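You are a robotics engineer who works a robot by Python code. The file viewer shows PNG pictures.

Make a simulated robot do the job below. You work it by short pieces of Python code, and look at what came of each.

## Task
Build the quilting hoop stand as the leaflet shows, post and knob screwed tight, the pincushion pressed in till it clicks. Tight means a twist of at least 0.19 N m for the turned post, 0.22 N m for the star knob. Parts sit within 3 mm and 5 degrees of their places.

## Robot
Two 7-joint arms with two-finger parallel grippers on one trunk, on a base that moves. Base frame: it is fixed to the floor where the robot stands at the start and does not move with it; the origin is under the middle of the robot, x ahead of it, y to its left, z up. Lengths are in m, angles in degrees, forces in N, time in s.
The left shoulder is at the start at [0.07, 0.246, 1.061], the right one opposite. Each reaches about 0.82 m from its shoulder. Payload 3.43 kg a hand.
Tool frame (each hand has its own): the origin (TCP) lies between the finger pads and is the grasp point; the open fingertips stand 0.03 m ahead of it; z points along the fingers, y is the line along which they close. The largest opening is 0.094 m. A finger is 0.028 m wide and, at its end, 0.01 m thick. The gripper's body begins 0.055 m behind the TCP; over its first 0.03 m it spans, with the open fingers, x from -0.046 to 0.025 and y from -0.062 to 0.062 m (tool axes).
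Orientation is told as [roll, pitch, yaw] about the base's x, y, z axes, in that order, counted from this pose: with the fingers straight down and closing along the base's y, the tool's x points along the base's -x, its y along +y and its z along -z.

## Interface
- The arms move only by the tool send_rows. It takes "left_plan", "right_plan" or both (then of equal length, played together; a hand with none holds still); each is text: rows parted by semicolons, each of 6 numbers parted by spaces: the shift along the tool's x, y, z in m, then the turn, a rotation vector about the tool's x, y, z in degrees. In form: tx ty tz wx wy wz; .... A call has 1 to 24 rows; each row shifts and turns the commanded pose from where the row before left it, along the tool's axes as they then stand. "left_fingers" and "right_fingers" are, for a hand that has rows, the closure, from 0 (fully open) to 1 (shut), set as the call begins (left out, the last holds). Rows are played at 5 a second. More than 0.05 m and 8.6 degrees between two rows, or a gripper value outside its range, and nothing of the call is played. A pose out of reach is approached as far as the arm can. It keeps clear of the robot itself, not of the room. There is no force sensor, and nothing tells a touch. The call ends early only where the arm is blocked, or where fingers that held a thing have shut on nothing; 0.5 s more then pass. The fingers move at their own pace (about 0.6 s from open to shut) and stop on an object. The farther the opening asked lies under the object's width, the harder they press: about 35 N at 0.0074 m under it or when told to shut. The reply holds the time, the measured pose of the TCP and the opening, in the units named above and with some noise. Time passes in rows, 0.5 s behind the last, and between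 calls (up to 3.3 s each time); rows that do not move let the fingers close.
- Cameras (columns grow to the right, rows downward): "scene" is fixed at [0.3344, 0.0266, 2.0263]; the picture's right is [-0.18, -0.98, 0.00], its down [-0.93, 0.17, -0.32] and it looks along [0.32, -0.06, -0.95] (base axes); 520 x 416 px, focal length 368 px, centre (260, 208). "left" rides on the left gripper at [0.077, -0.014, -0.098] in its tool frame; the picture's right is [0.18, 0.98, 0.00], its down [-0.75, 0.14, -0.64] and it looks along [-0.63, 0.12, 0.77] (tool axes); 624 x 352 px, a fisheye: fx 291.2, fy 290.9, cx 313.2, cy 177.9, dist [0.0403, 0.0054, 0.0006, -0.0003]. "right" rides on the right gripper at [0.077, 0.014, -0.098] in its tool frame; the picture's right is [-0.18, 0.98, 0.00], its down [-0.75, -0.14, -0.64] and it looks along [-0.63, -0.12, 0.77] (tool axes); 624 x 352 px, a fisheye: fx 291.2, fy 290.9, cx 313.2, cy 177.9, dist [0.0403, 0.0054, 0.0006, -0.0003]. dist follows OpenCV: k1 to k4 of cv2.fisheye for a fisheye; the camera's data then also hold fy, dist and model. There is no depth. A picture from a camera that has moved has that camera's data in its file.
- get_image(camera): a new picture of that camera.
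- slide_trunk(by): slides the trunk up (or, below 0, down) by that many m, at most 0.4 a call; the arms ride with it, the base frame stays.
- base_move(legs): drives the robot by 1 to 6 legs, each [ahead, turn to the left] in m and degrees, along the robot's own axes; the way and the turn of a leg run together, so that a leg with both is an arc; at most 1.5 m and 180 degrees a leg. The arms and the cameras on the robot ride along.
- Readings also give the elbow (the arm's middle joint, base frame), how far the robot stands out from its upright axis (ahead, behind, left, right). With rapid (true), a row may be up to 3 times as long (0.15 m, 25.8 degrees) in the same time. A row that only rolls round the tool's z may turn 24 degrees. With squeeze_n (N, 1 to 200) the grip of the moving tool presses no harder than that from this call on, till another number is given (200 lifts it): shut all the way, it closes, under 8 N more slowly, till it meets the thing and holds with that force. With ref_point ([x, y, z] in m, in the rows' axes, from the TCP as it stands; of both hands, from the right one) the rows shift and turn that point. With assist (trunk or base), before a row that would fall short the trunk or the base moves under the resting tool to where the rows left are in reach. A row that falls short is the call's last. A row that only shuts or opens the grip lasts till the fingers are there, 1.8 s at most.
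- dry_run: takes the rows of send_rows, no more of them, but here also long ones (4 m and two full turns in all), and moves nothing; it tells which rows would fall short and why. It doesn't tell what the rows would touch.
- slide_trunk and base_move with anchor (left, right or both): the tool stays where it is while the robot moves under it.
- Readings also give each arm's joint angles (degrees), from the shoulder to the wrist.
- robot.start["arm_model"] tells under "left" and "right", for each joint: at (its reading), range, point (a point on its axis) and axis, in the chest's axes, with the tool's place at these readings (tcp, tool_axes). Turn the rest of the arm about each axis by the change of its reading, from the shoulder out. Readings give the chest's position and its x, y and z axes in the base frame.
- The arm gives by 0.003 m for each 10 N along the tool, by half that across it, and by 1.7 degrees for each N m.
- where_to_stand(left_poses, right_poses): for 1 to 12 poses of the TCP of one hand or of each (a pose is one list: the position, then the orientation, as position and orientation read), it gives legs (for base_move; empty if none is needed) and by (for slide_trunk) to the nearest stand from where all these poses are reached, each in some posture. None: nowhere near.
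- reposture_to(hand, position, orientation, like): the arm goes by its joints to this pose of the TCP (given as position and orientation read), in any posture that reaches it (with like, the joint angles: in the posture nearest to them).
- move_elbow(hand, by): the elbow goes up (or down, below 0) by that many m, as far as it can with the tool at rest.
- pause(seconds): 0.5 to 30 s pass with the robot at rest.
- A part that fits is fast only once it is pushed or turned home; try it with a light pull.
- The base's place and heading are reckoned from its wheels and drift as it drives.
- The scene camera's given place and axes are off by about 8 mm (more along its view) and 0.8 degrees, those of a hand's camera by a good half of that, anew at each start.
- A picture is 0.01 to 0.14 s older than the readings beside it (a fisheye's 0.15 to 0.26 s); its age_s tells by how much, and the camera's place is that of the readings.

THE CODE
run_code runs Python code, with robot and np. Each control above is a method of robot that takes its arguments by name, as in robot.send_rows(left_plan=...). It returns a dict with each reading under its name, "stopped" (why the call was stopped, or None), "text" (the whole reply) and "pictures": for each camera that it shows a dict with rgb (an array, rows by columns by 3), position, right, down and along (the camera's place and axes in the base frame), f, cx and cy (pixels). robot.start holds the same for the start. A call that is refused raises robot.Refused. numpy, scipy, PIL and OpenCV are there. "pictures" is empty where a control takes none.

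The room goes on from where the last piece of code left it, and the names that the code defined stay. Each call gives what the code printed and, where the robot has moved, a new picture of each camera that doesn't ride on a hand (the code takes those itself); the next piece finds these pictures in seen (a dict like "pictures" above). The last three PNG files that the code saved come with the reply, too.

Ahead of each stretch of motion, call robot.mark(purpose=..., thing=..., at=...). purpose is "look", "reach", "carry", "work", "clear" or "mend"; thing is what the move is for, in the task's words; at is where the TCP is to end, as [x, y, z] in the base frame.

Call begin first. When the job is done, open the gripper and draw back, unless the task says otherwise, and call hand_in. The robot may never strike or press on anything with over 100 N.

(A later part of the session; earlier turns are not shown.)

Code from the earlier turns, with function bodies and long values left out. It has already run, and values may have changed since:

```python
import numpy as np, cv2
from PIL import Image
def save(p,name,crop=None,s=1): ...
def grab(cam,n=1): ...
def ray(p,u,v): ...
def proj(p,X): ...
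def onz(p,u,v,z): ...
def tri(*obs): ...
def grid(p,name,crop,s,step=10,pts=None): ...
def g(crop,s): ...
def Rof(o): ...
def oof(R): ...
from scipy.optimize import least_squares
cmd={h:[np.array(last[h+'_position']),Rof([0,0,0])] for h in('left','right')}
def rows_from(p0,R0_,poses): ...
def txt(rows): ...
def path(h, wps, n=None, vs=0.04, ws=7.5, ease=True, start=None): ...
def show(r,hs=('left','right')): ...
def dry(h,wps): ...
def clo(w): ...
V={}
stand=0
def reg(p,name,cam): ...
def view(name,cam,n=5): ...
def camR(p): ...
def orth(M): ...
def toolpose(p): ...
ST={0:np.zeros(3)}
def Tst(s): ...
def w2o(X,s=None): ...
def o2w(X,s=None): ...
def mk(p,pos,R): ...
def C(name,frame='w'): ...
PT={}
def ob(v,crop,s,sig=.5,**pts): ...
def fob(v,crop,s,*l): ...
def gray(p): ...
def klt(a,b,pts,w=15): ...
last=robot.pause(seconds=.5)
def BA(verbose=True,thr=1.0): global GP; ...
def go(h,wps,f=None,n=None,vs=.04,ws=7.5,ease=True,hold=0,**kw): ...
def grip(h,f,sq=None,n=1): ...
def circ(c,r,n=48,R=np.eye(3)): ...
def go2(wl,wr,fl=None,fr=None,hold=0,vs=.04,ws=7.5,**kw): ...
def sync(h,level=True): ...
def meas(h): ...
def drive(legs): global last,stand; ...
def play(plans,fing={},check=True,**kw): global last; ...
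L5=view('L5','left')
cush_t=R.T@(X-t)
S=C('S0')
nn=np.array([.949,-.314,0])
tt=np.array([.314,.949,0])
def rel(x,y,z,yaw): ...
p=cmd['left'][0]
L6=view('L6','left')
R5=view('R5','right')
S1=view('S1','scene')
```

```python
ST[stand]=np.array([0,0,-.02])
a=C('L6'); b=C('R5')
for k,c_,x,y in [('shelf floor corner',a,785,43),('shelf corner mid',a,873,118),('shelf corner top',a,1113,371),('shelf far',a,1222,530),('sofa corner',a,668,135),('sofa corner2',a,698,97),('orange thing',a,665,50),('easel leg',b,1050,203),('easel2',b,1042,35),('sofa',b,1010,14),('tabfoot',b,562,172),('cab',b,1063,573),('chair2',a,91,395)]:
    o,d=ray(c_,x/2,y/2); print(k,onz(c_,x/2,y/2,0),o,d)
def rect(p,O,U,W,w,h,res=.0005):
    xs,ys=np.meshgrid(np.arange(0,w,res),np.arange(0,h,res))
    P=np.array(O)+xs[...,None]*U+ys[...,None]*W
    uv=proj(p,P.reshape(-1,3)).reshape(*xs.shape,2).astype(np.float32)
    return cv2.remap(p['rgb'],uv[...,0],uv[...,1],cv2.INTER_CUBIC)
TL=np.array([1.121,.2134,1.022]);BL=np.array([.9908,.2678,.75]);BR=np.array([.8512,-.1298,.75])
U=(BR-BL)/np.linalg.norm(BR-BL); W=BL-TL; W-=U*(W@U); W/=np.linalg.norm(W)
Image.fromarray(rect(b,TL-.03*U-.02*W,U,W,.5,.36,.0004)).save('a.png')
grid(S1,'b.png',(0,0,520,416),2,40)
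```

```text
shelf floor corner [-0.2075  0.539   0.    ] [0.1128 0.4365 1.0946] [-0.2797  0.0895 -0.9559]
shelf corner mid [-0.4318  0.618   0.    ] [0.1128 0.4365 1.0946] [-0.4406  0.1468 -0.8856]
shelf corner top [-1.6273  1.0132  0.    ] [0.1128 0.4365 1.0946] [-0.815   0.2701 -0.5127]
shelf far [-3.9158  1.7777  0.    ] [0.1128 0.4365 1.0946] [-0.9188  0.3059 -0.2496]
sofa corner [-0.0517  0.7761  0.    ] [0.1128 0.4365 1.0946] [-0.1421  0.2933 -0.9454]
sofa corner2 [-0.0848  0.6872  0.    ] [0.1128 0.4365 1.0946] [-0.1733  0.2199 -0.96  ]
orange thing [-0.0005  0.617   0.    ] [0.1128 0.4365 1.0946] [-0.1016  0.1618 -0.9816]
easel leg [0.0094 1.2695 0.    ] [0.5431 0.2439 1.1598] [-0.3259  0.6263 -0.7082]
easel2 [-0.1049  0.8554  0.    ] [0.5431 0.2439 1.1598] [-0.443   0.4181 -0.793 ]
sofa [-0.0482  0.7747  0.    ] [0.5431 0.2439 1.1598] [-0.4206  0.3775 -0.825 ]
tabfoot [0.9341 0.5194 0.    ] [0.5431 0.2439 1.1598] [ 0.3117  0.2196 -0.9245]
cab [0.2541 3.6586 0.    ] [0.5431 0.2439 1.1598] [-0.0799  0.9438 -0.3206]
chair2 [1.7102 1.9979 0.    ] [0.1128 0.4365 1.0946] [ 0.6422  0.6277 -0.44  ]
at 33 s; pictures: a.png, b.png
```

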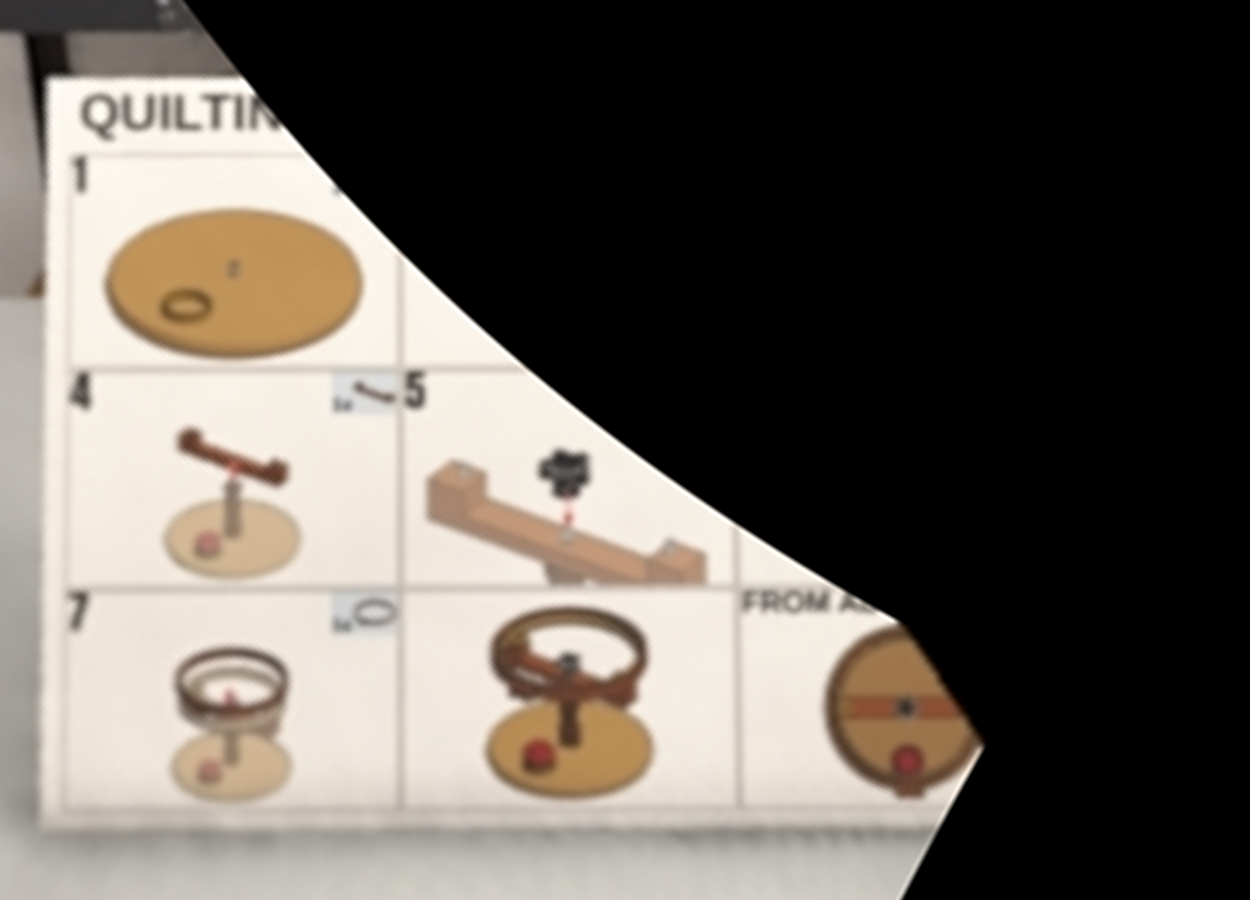

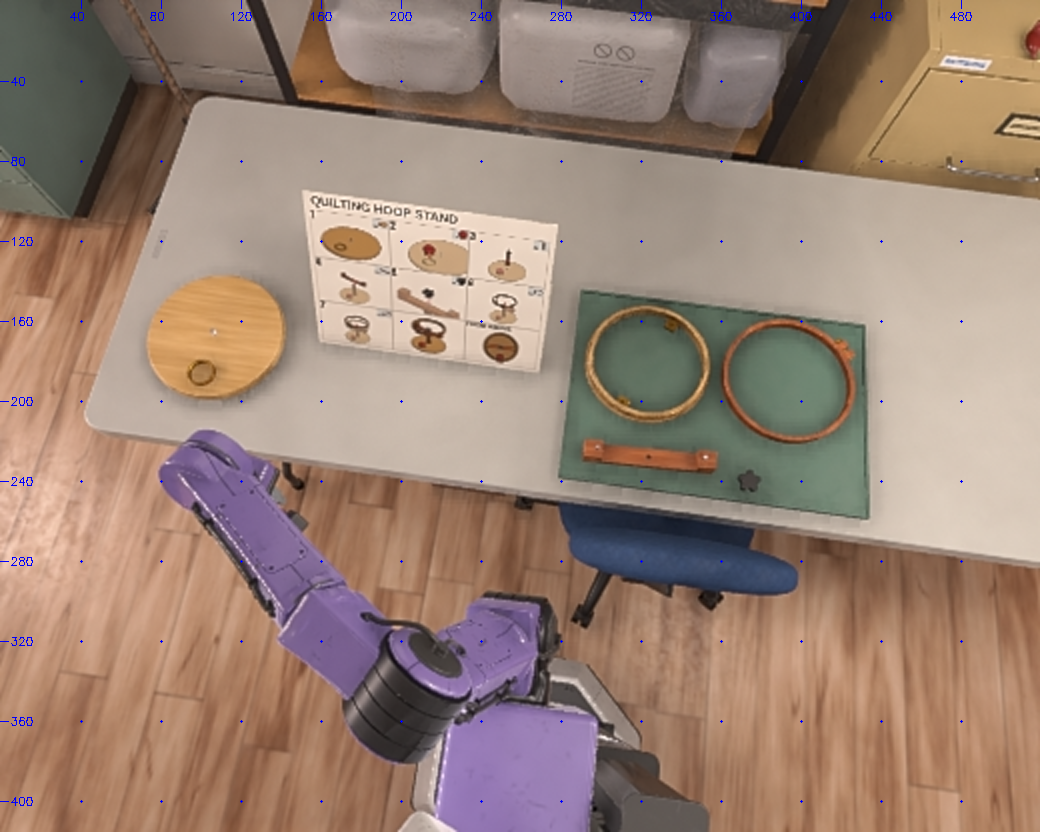

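```python
o,d=ray(a,873/2,118/2); k=(-.2075-o[0])/d[0]; zm=o[2]+k*d[2]; print(zm,onz(a,873/2,118/2,zm),onz(a,975/2,0,zm),onz(a,935/2,165/2,zm))
o,d=ray(a,1113/2,371/2); k=(-.2075-o[0])/d[0]; zm=o[2]+k*d[2]; print(zm,onz(a,1113/2,371/2,zm),onz(a,1247/2,240/2,zm),onz(a,1222/2,530/2,zm))
print(onz(a,785/2,43/2,0),onz(a,822/2,0,0))
save(V['R4'],'a.png',s=2)
```

```text
0.45084420217476306 [-0.2075  0.5432  0.4508] [-0.2667  0.3666  0.4508] [-0.314   0.5692  0.4508]
0.8931164331698728 [-0.2075  0.5427  0.8931] [-0.2399  0.4355  0.8931] [-0.6287  0.6834  0.8931]
[-0.2075  0.539   0.    ] [-0.2449  0.4397  0.    ]
at 33 s; pictures: a.png
```

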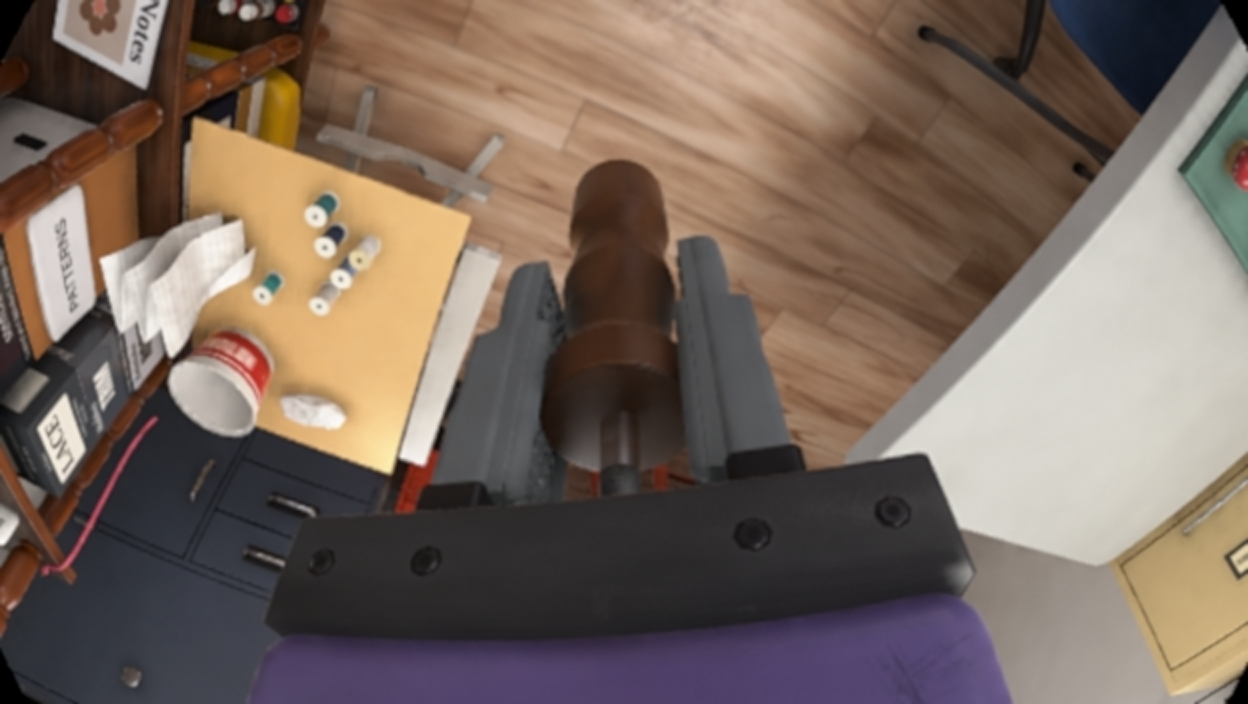

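```python
go('left',[rel(.47,.03,1.0,22)],vs=.03)
e=np.array(last['left_elbow']); print(e,e@nn,e@tt,last['stands out'])
```

```text
["left joints allow a turn about the tool's z of: [40.0, -300.0]"]
t 34.8 stopped None base [0.1218, 0.0251, 73.2] chest z 1.0614
  left [0.2281, 0.4826, 0.9996] [-0.2, 0.0, 95.3] 0.0464 [126.6, 20.8, 68.4, 94.2, 93.5, 98.3, -123.4] | cmd [0.2289 0.4837 1.    ] [ 0.   0.  95.2]
[-0.0969  0.4089  1.2184] -0.22035269999999998 0.3576195 [0.527, 0.272, 0.394, 0.416]
at 35 s; pictures: scene
```

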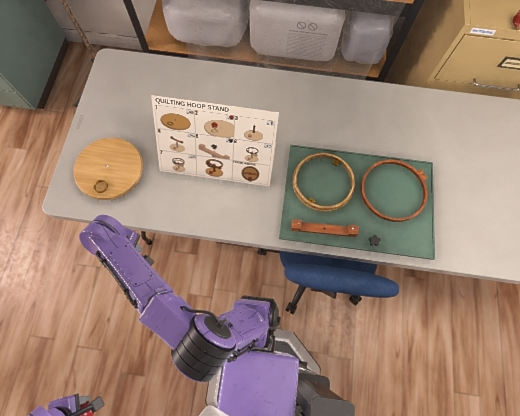

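```python
drive([[.55,-49],[0,-20]])
L7=view('L7','left'); R6=view('R6','right')
grid(L7,'a.png',(0,0,624,352),2,40)
grid(R6,'b.png',(0,0,624,352),2,40)
```

```text
time: 39.7
left_position: [0.9556, 0.4934, 0.9983]
left_orientation: [0.0, 0.0, 24.8]
left_opening: 0.0464
left_joint angles: [126.5, 20.9, 68.4, 94.4, 93.5, 98.2, -123.3]
left_elbow: [0.7734, 0.7786, 1.2182]
right_position: [0.9263, 0.0974, 1.0609]
right_orientation: [-0.2, 0.1, -7.5]
right_opening: 0.0327
right_joint angles: [167.7, -18.3, -32.1, 108.6, 47.8, -85.3, -2.6]
right_elbow: [0.6511, 0.2742, 1.3293]
trunk travel left (down, up): [-0.641, 0.199]
robot x, y, heading: [0.49, 0.4368, 2.7]
stands out: [0.526, 0.272, 0.396, 0.415]
chest position: [0.4903, 0.4387, 1.0609]
chest axes: [[0.9989, 0.0469, -0.0003], [-0.0469, 0.9989, -0.0002], [0.0003, 0.0002, 1.0]]
left (array([0.9561, 0.4936, 0.9985]), array([-0.1215, -0.0081, 24.931 ]))
right (array([0.9261, 0.0978, 1.0599]), array([-0.134 ,  0.1534, -7.4929]))
at 40 s; pictures: scene, a.png, b.png
```

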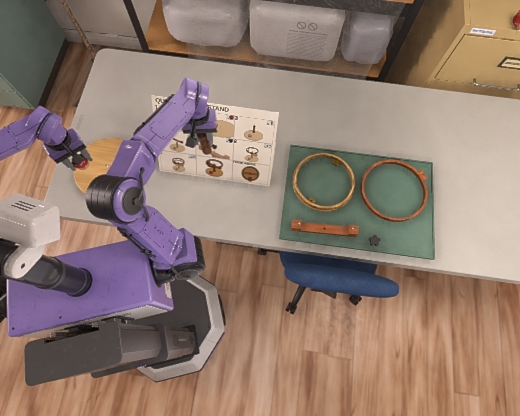

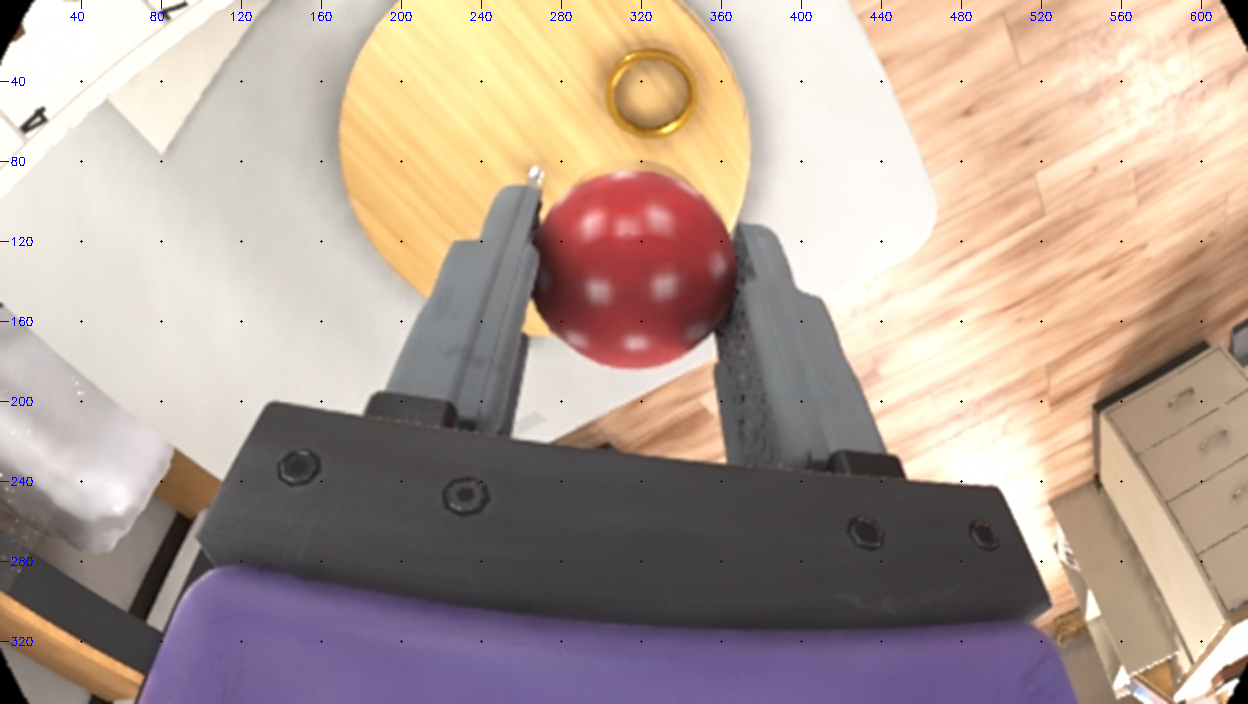

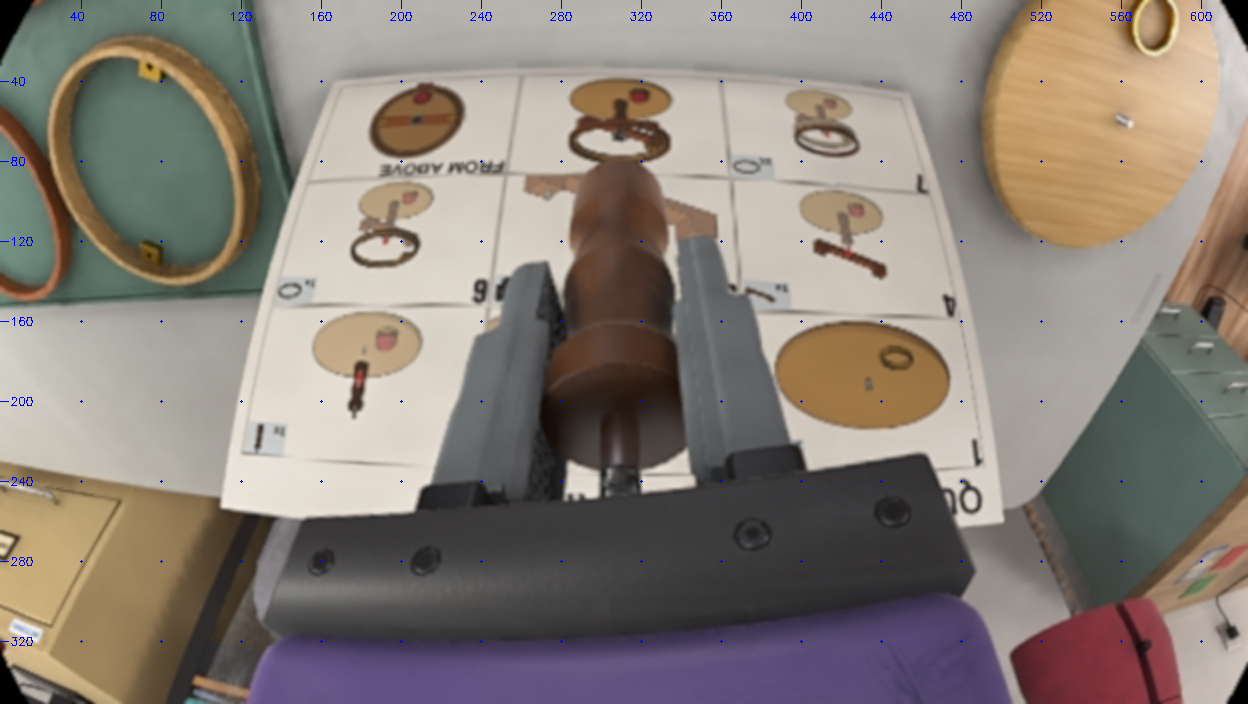

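```python
from scipy.ndimage import map_coordinates, gaussian_filter
ST[stand]=np.zeros(3)
grid(L7,'a.png',(240,0,400,110),8,20)
grid(R6,'b.png',(484,0,624,130),8,20)
a=C('L7','o'); b=C('R6','o')
print('cup',tri((a,651/2,95/2),(b,1157/2,24/2))); print('stud',tri((a,535/2,182/2),(b,1129/2,124/2)))
Image.fromarray(rect(b,TL-.03*U-.02*W,U,W,.5,.36,.0004)).save('c.png')
```

```text
cup (array([0.9587, 0.5088, 0.7799]), [0.0003, 0.0003])
stud (array([1.0382, 0.4839, 0.7812]), [0.0001, 0.0001])
at 40 s; pictures: a.png, b.png, c.png
```

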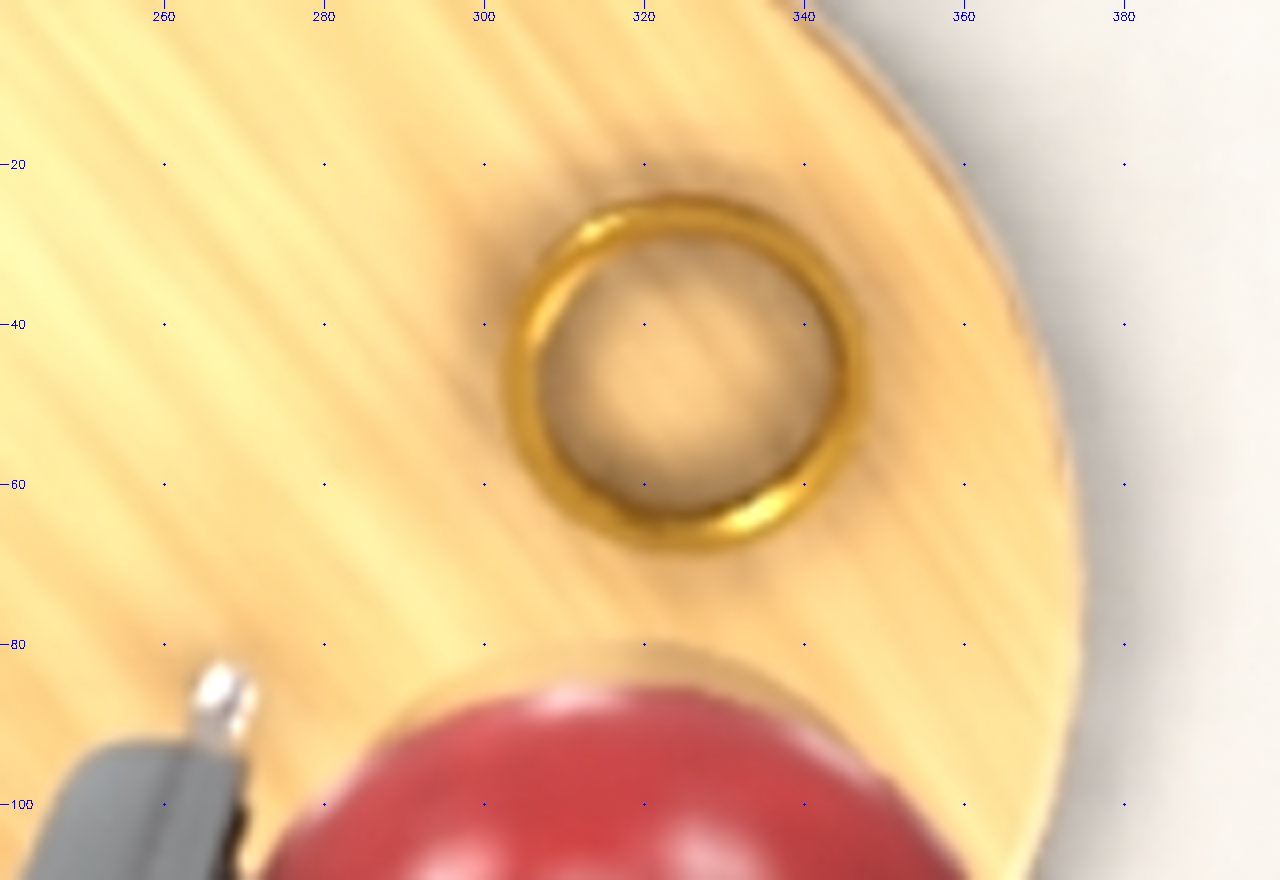

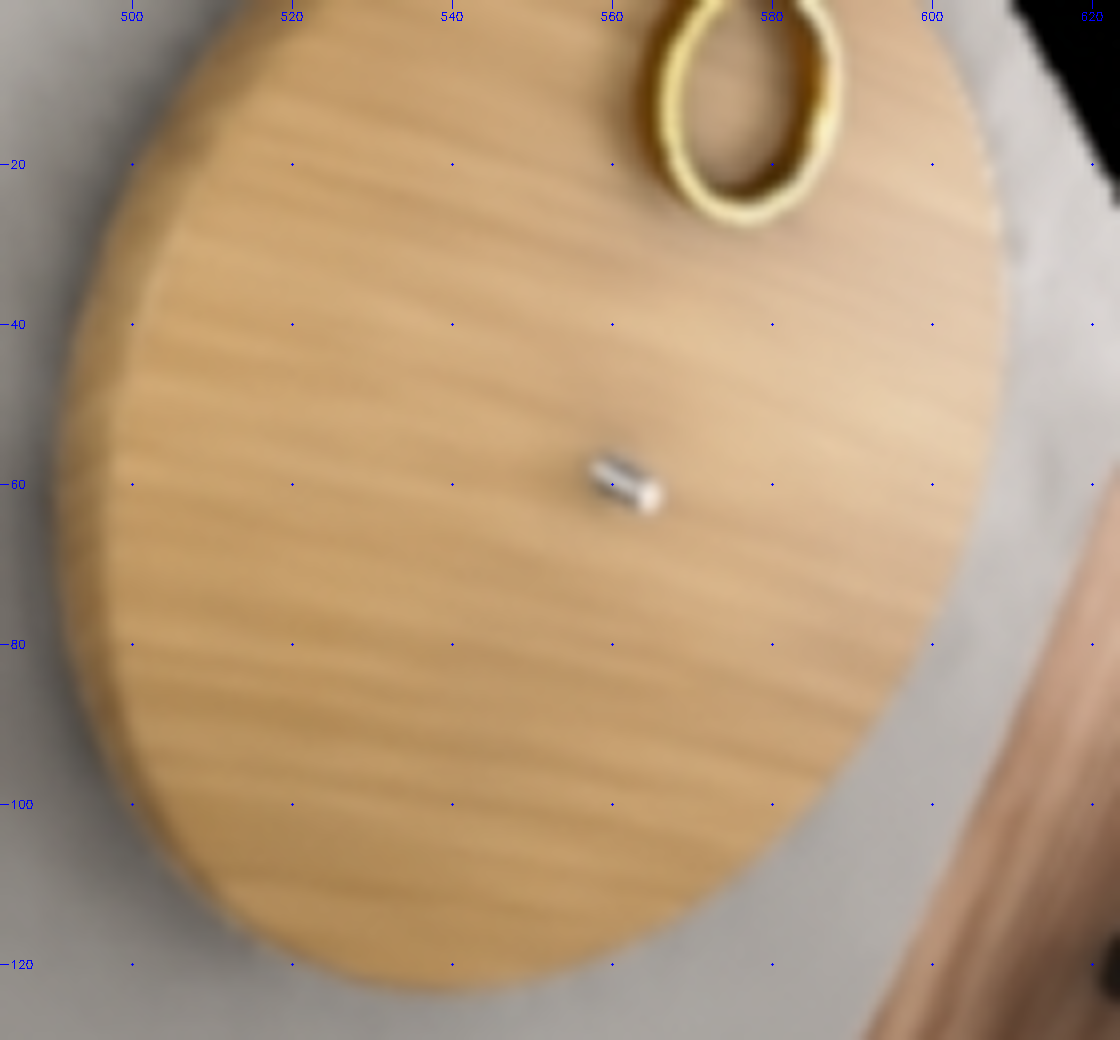

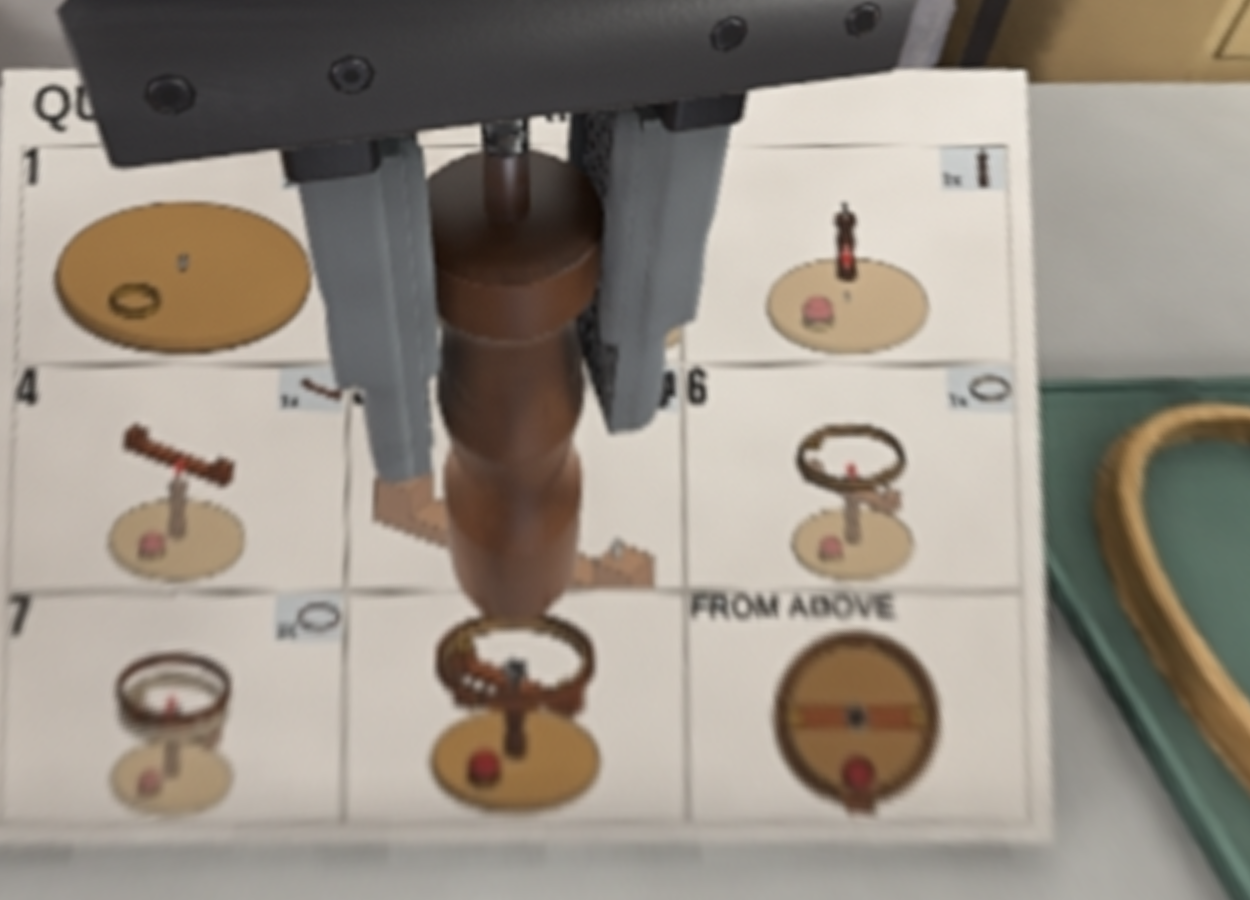

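```python
def edges(c,P,Pn,rng=3,sign=0,chan=None,minE=3,mask=None,sig=.6):
    # P model points, Pn the same nudged along the tangent; returns idx, target uv, normal
    im=c['rgb'].astype(float)
    if chan is not None: im=(im@np.array(chan,float))[...,None]
    uv=proj(c,P); t=proj(c,Pn)-uv; t/=np.linalg.norm(t,axis=1)[:,None]+1e-12; n=np.c_[t[:,1],-t[:,0]]
    s=np.arange(-rng-1,rng+1.01,.1); q=uv[:,None]+s[None,:,None]*n[:,None]
    pr=np.stack([map_coordinates(gaussian_filter(im[...,k],sig),[q[...,1],q[...,0]],order=3,mode='nearest') for k in range(im.shape[2])],-1)
    d=(pr[:,15:-5]-pr[:,5:-15]); s2=s[10:-10]
    E=np.linalg.norm(d,axis=2) if sign==0 else sign*d[...,0]
    j=E.argmax(1); ok=(E.max(1)>minE)&(j>0)&(j<len(s2)-1)&(uv[:,0]>4)&(uv[:,1]>4)&(uv[:,0]<im.shape[1]-5)&(uv[:,1]<im.shape[0]-5)
    if mask is not None: ok&=mask(uv)
    return np.where(ok)[0],(uv+s2[j][:,None]*n)[ok],n[ok]
def arc(c,r,a0=0,a1=360,n=60,R=np.eye(3)):
    a=np.radians(np.linspace(a0,a1,n)); f=lambda a:np.array(c)+np.c_[r*np.cos(a),r*np.sin(a),0*a]@R.T
    return f(a),f(a+1e-3)
def seg(a,b,n=20,m=.08):
    a=np.array(a,float);b=np.array(b,float); s=np.linspace(m,1-m,n)[:,None]; return a+s*(b-a),a+(s+1e-3)*(b-a)
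def efit(items,x0,prior=None,rngs=(4,2.5,1.5),extra=None,quiet=False):
    # items: (camera, fn(x)->(P,Pn), edge options)
    x=np.array(x0,float); x0=x.copy()
    for rg in rngs:
        E=[edges(c,*fn(x),rng=rg,**o) for c,fn,o in items]
        def res(x,parts=False):
            r=[((proj(c,fn(x)[0][i])-uv)*n).sum(1) if len(i) else np.zeros(0) for (c,fn,o),(i,uv,n) in zip(items,E)]
            if parts: return r
            if prior is not None: r.append((x-x0)/np.array(prior))
            if extra is not None: r.append(extra(x))
            return np.concatenate(r)
        x=least_squares(res,x,x_scale=1e-3,loss='soft_l1',f_scale=.4).x
    if not quiet: print('fit',x,'rms',[(len(r),round(float(np.sqrt((r**2).mean())),2)) if len(r) else 0 for r in res(x,True)])
    return x
def ov(c,items,x,name,crop,s,more=None):
    P=[fn(x)[0] for cc,fn,o in items if cc is c]+([more] if more is not None else [])
    grid(c,name,crop,s,20,proj(c,np.vstack(P)))
def gmask(v,m=0.002,hold=None):
    ct=C(v,'t'); im=np.zeros((352,624),np.uint8); w=V[v]['open']/2
    def box(x0,x1,y0,y1,z0,z1):
        P=np.array([[x,y,z] for x in np.linspace(x0-m,x1+m,4) for y in np.linspace(min(y0,y1)-m,max(y0,y1)+m,8) for z in np.linspace(z0-m,z1+m,6)])
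        cv2.fillConvexPoly(im,cv2.convexHull(proj(ct,P).round().astype(np.int32)),1)
    for s in(-1,1):
        box(-.014,.014,s*w,s*(w+.011),0,.03); box(-.015,.015,s*w,s*(w+.016),-.055,.008); box(-.015,.02,s*w,s*(w+.018),-.056,-.046)
    box(-.04,.025,-.049,.049,-.1,-.055)
    if hold: box(*hold)
    return lambda uv: im[np.clip(uv[:,1].round().astype(int),0,351),np.clip(uv[:,0].round().astype(int),0,623)]==0
# pincushion in hand
ct=C('L5','t'); ct7=C('L7','t')
D=np.array([PT[k]-PT['cush'] for k in('d1','d2','d3','d4')])@Tst(1)[0]@toolpose(L5)[1]
f=g((190,60),5); uvd=np.array([f(548,427),f(711,415),f(640,556),f(846,361)])
so=least_squares(lambda x:np.r_[(proj(ct,D+x)-uvd).ravel(),(x[2]-.0205)/.001],cush_t); print('ball in tool',so.x,so.fun)
print(klt(L5,L7,uvd)-uvd)
it=[(C('L6','t'),lambda x:arc([x[0],x[1],x[3]],x[2],-50,50),{}),(ct,lambda x:arc([x[0],x[1],x[3]],x[2],-50,50),{})]
xp=efit(it,[so.x[0],so.x[1],.02,.046],[.001,.01,.01,.0002]); ov(ct,it,xp,'a.png',(250,60,390,200),7)
a=C('L7','o'); b=C('R6','o')
it=[(a,lambda x:arc([x[0],x[1],x[2]],x[3]),dict(mask=gmask('L7',hold=(-.024,.024,-.024,.024,0,.047)),chan=(1,0,-1))),(b,lambda x:arc([x[0],x[1],x[2]],x[3],-20,150),dict(chan=(1,0,-1))),
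(a,lambda x:arc([x[4],x[5],x[6]],x[7],-60,110),dict(chan=(1,0,-1))),(a,lambda x:arc([x[4],x[5],x[2]],x[7],130,280),dict(chan=(1,0,-1))),(a,lambda x:arc([x[4],x[5],x[6]],x[8],130,280),dict(chan=(1,0,-1))),(a,lambda x:arc([x[4],x[5],x[2]],x[8],-60,110),dict(chan=(1,0,-1))),(b,lambda x:arc([x[4],x[5],x[6]],x[7]),{})]
xd=efit(it,[1.038,.484,.768,.125,.9587,.5088,.778,.0247,.0215],rngs=(3,2,1.5,1.2))
ov(a,it,xd,'b.png',(160,0,400,180),5); ov(b,it,xd,'c.png',(484,0,624,130),7)
```

```text
ball in tool [0.0007 0.0005 0.0205] [-0.3217 -0.0827  0.2048 -0.0306  0.1968 -0.0855 -0.0768  0.2064  0.0149]
[[-0.5145  0.2267]
 [-0.552   0.0017]
 [ 0.3992  0.0263]
 [-0.55   -1.4128]]
fit [-0.0022  0.0006  0.0207  0.046 ] rms [(58, 0.27), (60, 0.26)]
fit [1.0351 0.4812 0.769  0.1253 0.9601 0.5097 0.7758 0.0246 0.021 ] rms [(21, 0.32), (53, 0.17), (60, 0.22), (60, 0.4), (60, 0.42), (60, 0.41), (28, 0.67)]
at 40 s; pictures: a.png, b.png, c.png
```

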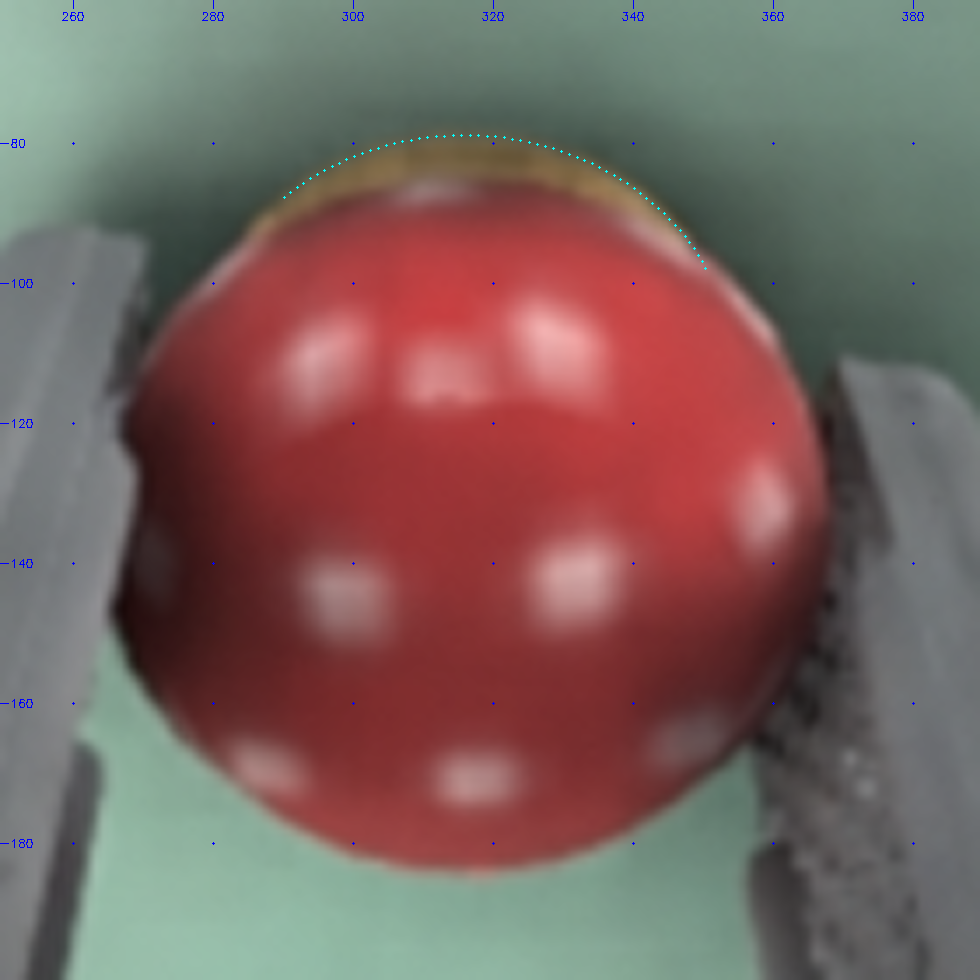

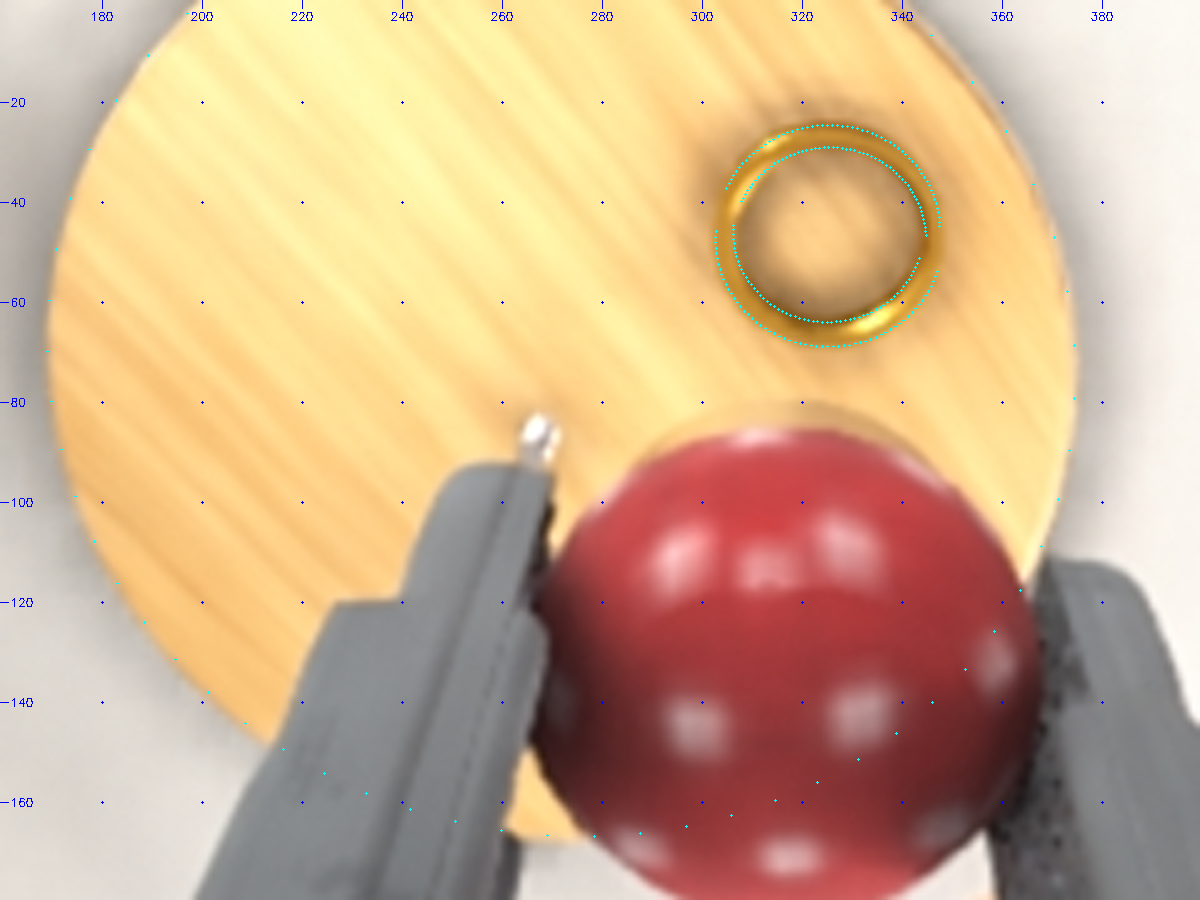

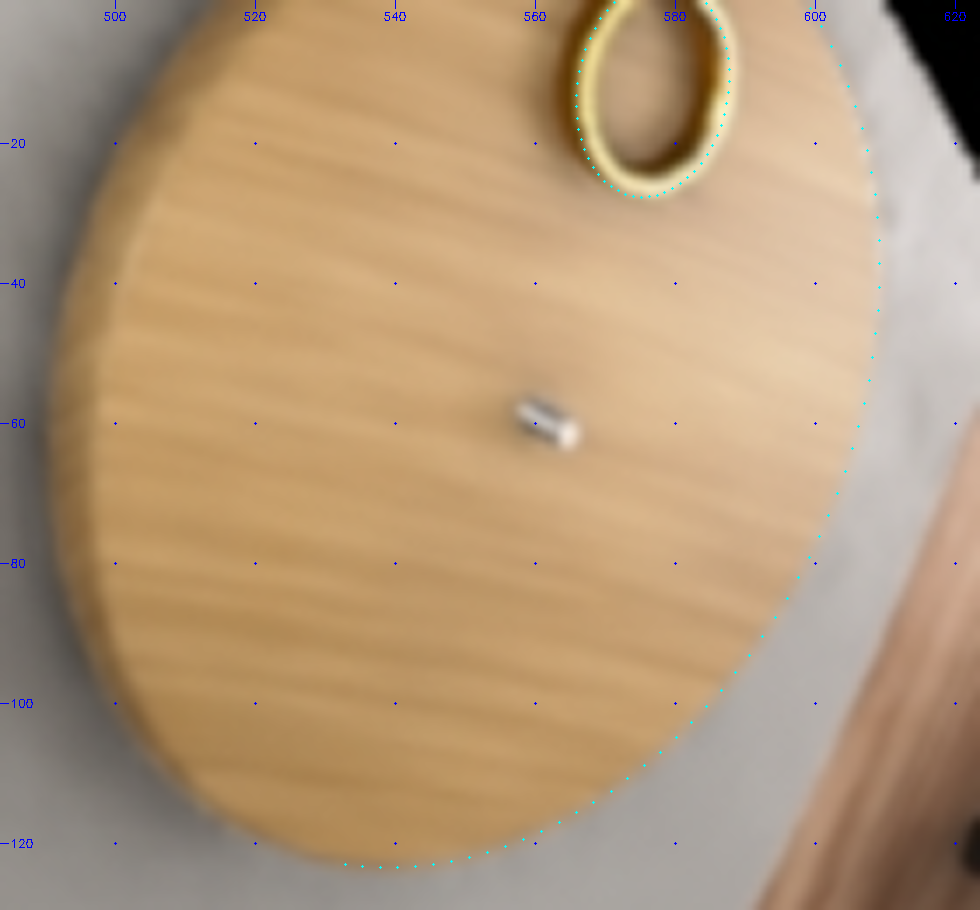

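```python
robot.mark(purpose='carry',thing='pincushion',at=[.96,.5097,.815])
go('left',[((.96,.5097,.88),(0,0,38)),((.96,.5097,.84),(0,0,42))],hold=2)
L8=view('L8','left'); R7=view('R7','right'); print(meas('left'))
a8=C('L8','o'); b7=C('R7','o')
cupP=np.r_[circ([xd[4],xd[5],xd[6]],xd[7]),circ([xd[4],xd[5],xd[6]],xd[8]),circ([xd[4],xd[5],xd[2]],xd[7]),circ(xd[:3],xd[3],150)]
grid(a8,'a.png',(120,0,420,200),4,20,proj(a8,cupP))
grid(b7,'b.png',(524,0,624,100),8,20,proj(b7,cupP))
```

```text
["left joints allow a turn about the tool's z of: [70.0, -270.0]"]
t 41.4 stopped None base [0.49, 0.4368, 2.7] chest z 1.0609
  left [0.9579, 0.5109, 0.84] [0.0, -0.1, 42.0] 0.0464 [111.4, 22.1, 61.2, 99.8, 84.4, 80.0, -94.2] | cmd [0.96   0.5097 0.84  ] [ 0.  0. 42.]
(array([0.9603, 0.5089, 0.8394]), array([ 0.1152, -0.2028, 42.0028]))
at 41 s; pictures: scene, a.png, b.png
```

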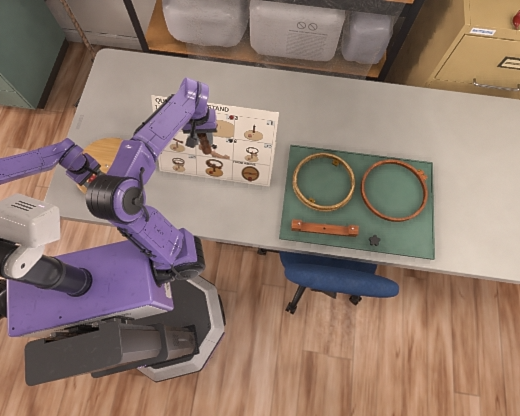

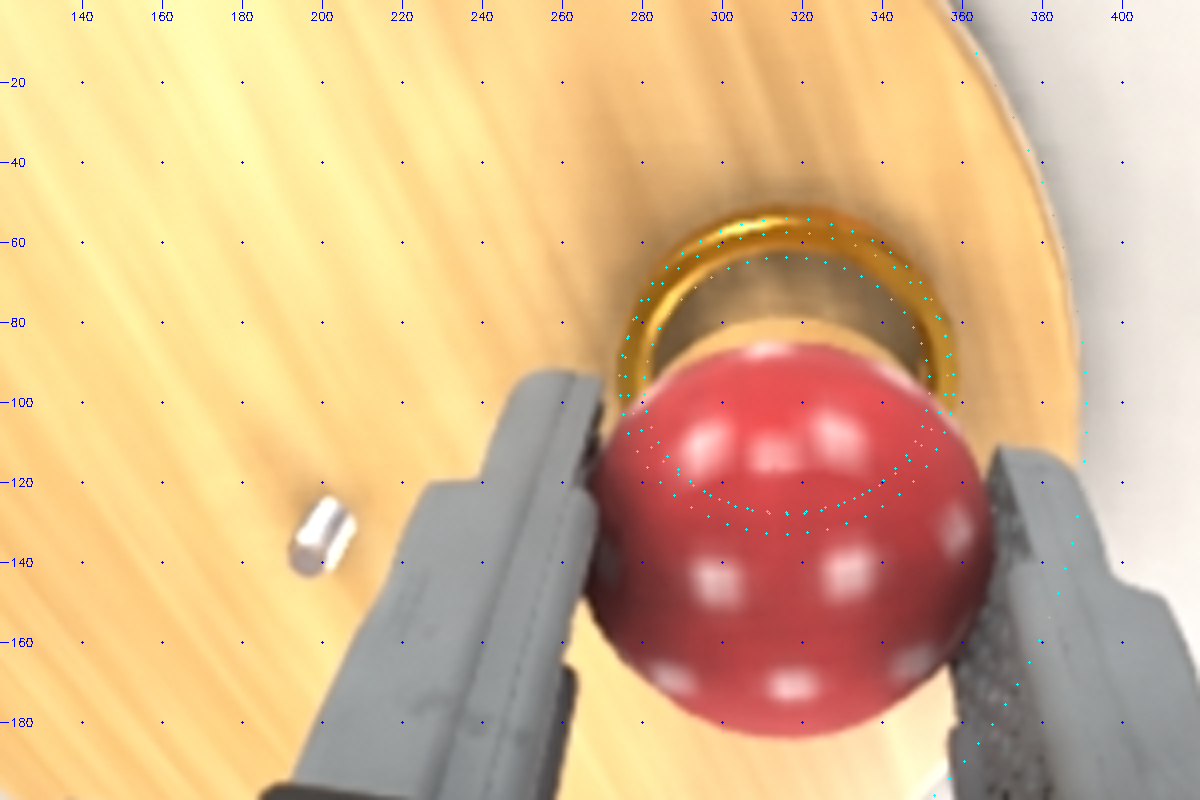

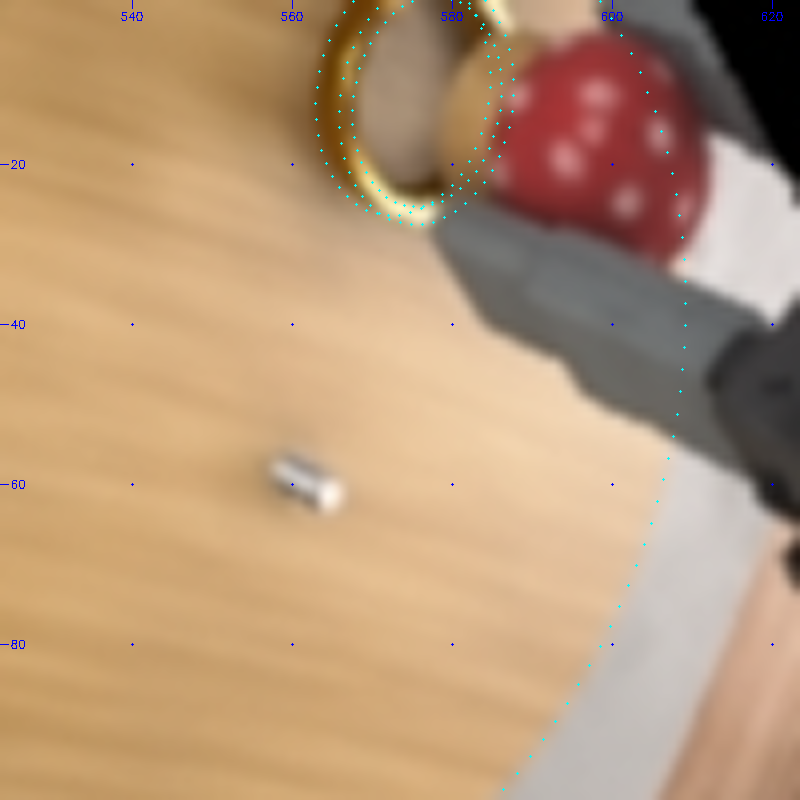

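```python
def blob(c,uv,r): 
    u,v=uv; return None
ch=dict(chan=(1,0,-1))
sh=lambda x,dx,dy,z:[x[dx]+x[9],x[dy]+x[10],x[z]]
m7=gmask('L7',hold=(-.024,.024,-.024,.024,0,.047))
it=[(a,lambda x:arc(x[:3],x[3],n=200),dict(mask=m7,**ch)),(b,lambda x:arc(x[:3],x[3],-20,150),ch),
(a,lambda x:arc([x[4],x[5],x[6]],x[7],-60,110),ch),(a,lambda x:arc([x[4],x[5],x[2]],x[7],130,280),ch),(a,lambda x:arc([x[4],x[5],x[6]],x[8],130,280),ch),(a,lambda x:arc([x[4],x[5],x[2]],x[8],-60,110),ch),
(a8,lambda x:arc(sh(x,0,1,2),x[3],n=200),dict(mask=m7,**ch)),(a8,lambda x:arc(sh(x,4,5,2),x[7],140,305),ch),(a8,lambda x:arc(sh(x,4,5,6),x[8],145,300),ch)]
xd2=efit(it,np.r_[xd,-.001,-.001],rngs=(3,2,1.5,1.2))
ov(a8,it,xd2,'a.png',(0,0,420,260),3)
t,R=toolpose(L8); print('cup in tool',R.T@(np.array(sh(xd2,4,5,6))-t))
f=g((120,0),4); print('stud',onz(a8,*f(309,557),xd2[2]+.014),onz(a8,*f(335,515),xd2[2]),sh(xd2,0,1,2), onz(a,*g((240,0),8)(218,725),xd2[2]+.014))
print(tri((a8,*f(309,557)),(a,*g((240,0),8)(218,725)),(b,*g((484,0),8)(650,497))))
Pb=(D+so.x)@R.T+t
grid(b7,'b.png',(554,0,624,60),12,20,proj(b7,np.r_[Pb,circ(t+R@[0,.0005,.046],.02)]))
```

```text
fit [ 1.0375  0.4826  0.7654  0.1272  0.961   0.5104  0.7703  0.0254  0.021
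 -0.0009 -0.    ] rms [(71, 0.24), (53, 0.48), (60, 0.23), (60, 0.45), (60, 0.43), (60, 0.41), (51, 0.33), (52, 0.79), (57, 0.24)]
cup in tool [-0.0007  0.001   0.0691]
stud [1.0374 0.4817 0.7794] [1.0377 0.4821 0.7654] [np.float64(1.0366799805412916), np.float64(0.4825396763558025), np.float64(0.765356517537227)] [1.0385 0.4829 0.7794]
(array([1.0364, 0.4821, 0.7828]), [0.0016, 0.0007, 0.0009])
at 41 s; pictures: a.png, b.png
```

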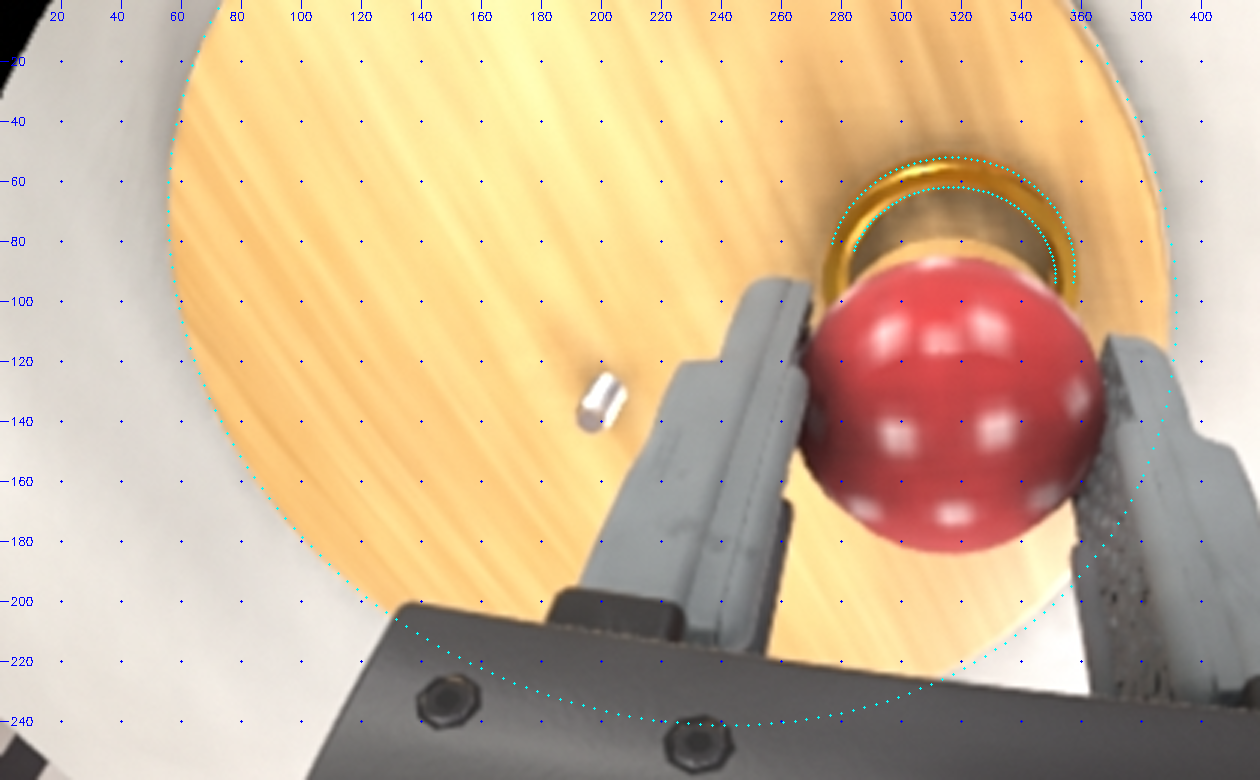

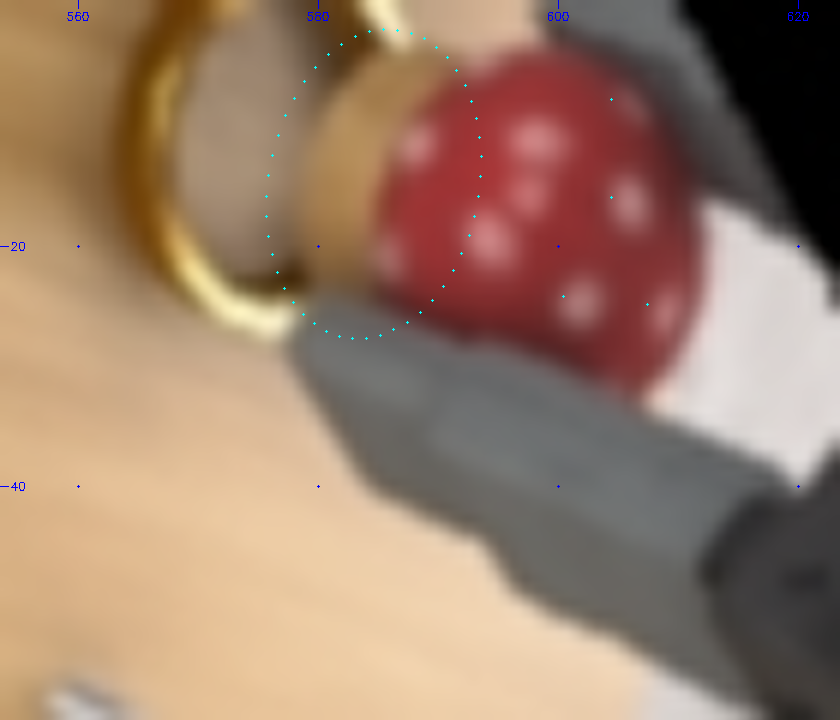

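```python
def st(h):
    t,o=meas(h); print('  meas',t,o,'lag mm',((t-cmd[h][0])*1e3).round(1)); return t,o
go('left',[((.96,.5097,.812),None)],vs=.008,hold=1); st('left')
L9=view('L9','left'); R8=view('R8','right')
grid(L9,'a.png',(180,30,420,200),5,20)
grid(R8,'b.png',(544,0,624,70),10,20)
```

```text
["left joints allow a turn about the tool's z of: [80.0, -270.0]"]
t 43.1 stopped None base [0.49, 0.4368, 2.7] chest z 1.0602
  left [0.9587, 0.5091, 0.8152] [-0.1, -0.2, 41.9] 0.0464 [108.5, 21.4, 60.1, 99.1, 83.0, 77.3, -92.7] | cmd [0.96   0.5097 0.812 ] [ 0.  0. 42.]
  meas [0.9592 0.5094 0.8162] [-0.1813 -0.1092 41.9687] lag mm [-0.8 -0.3  4.2]
at 43 s; pictures: scene, a.png, b.png
```

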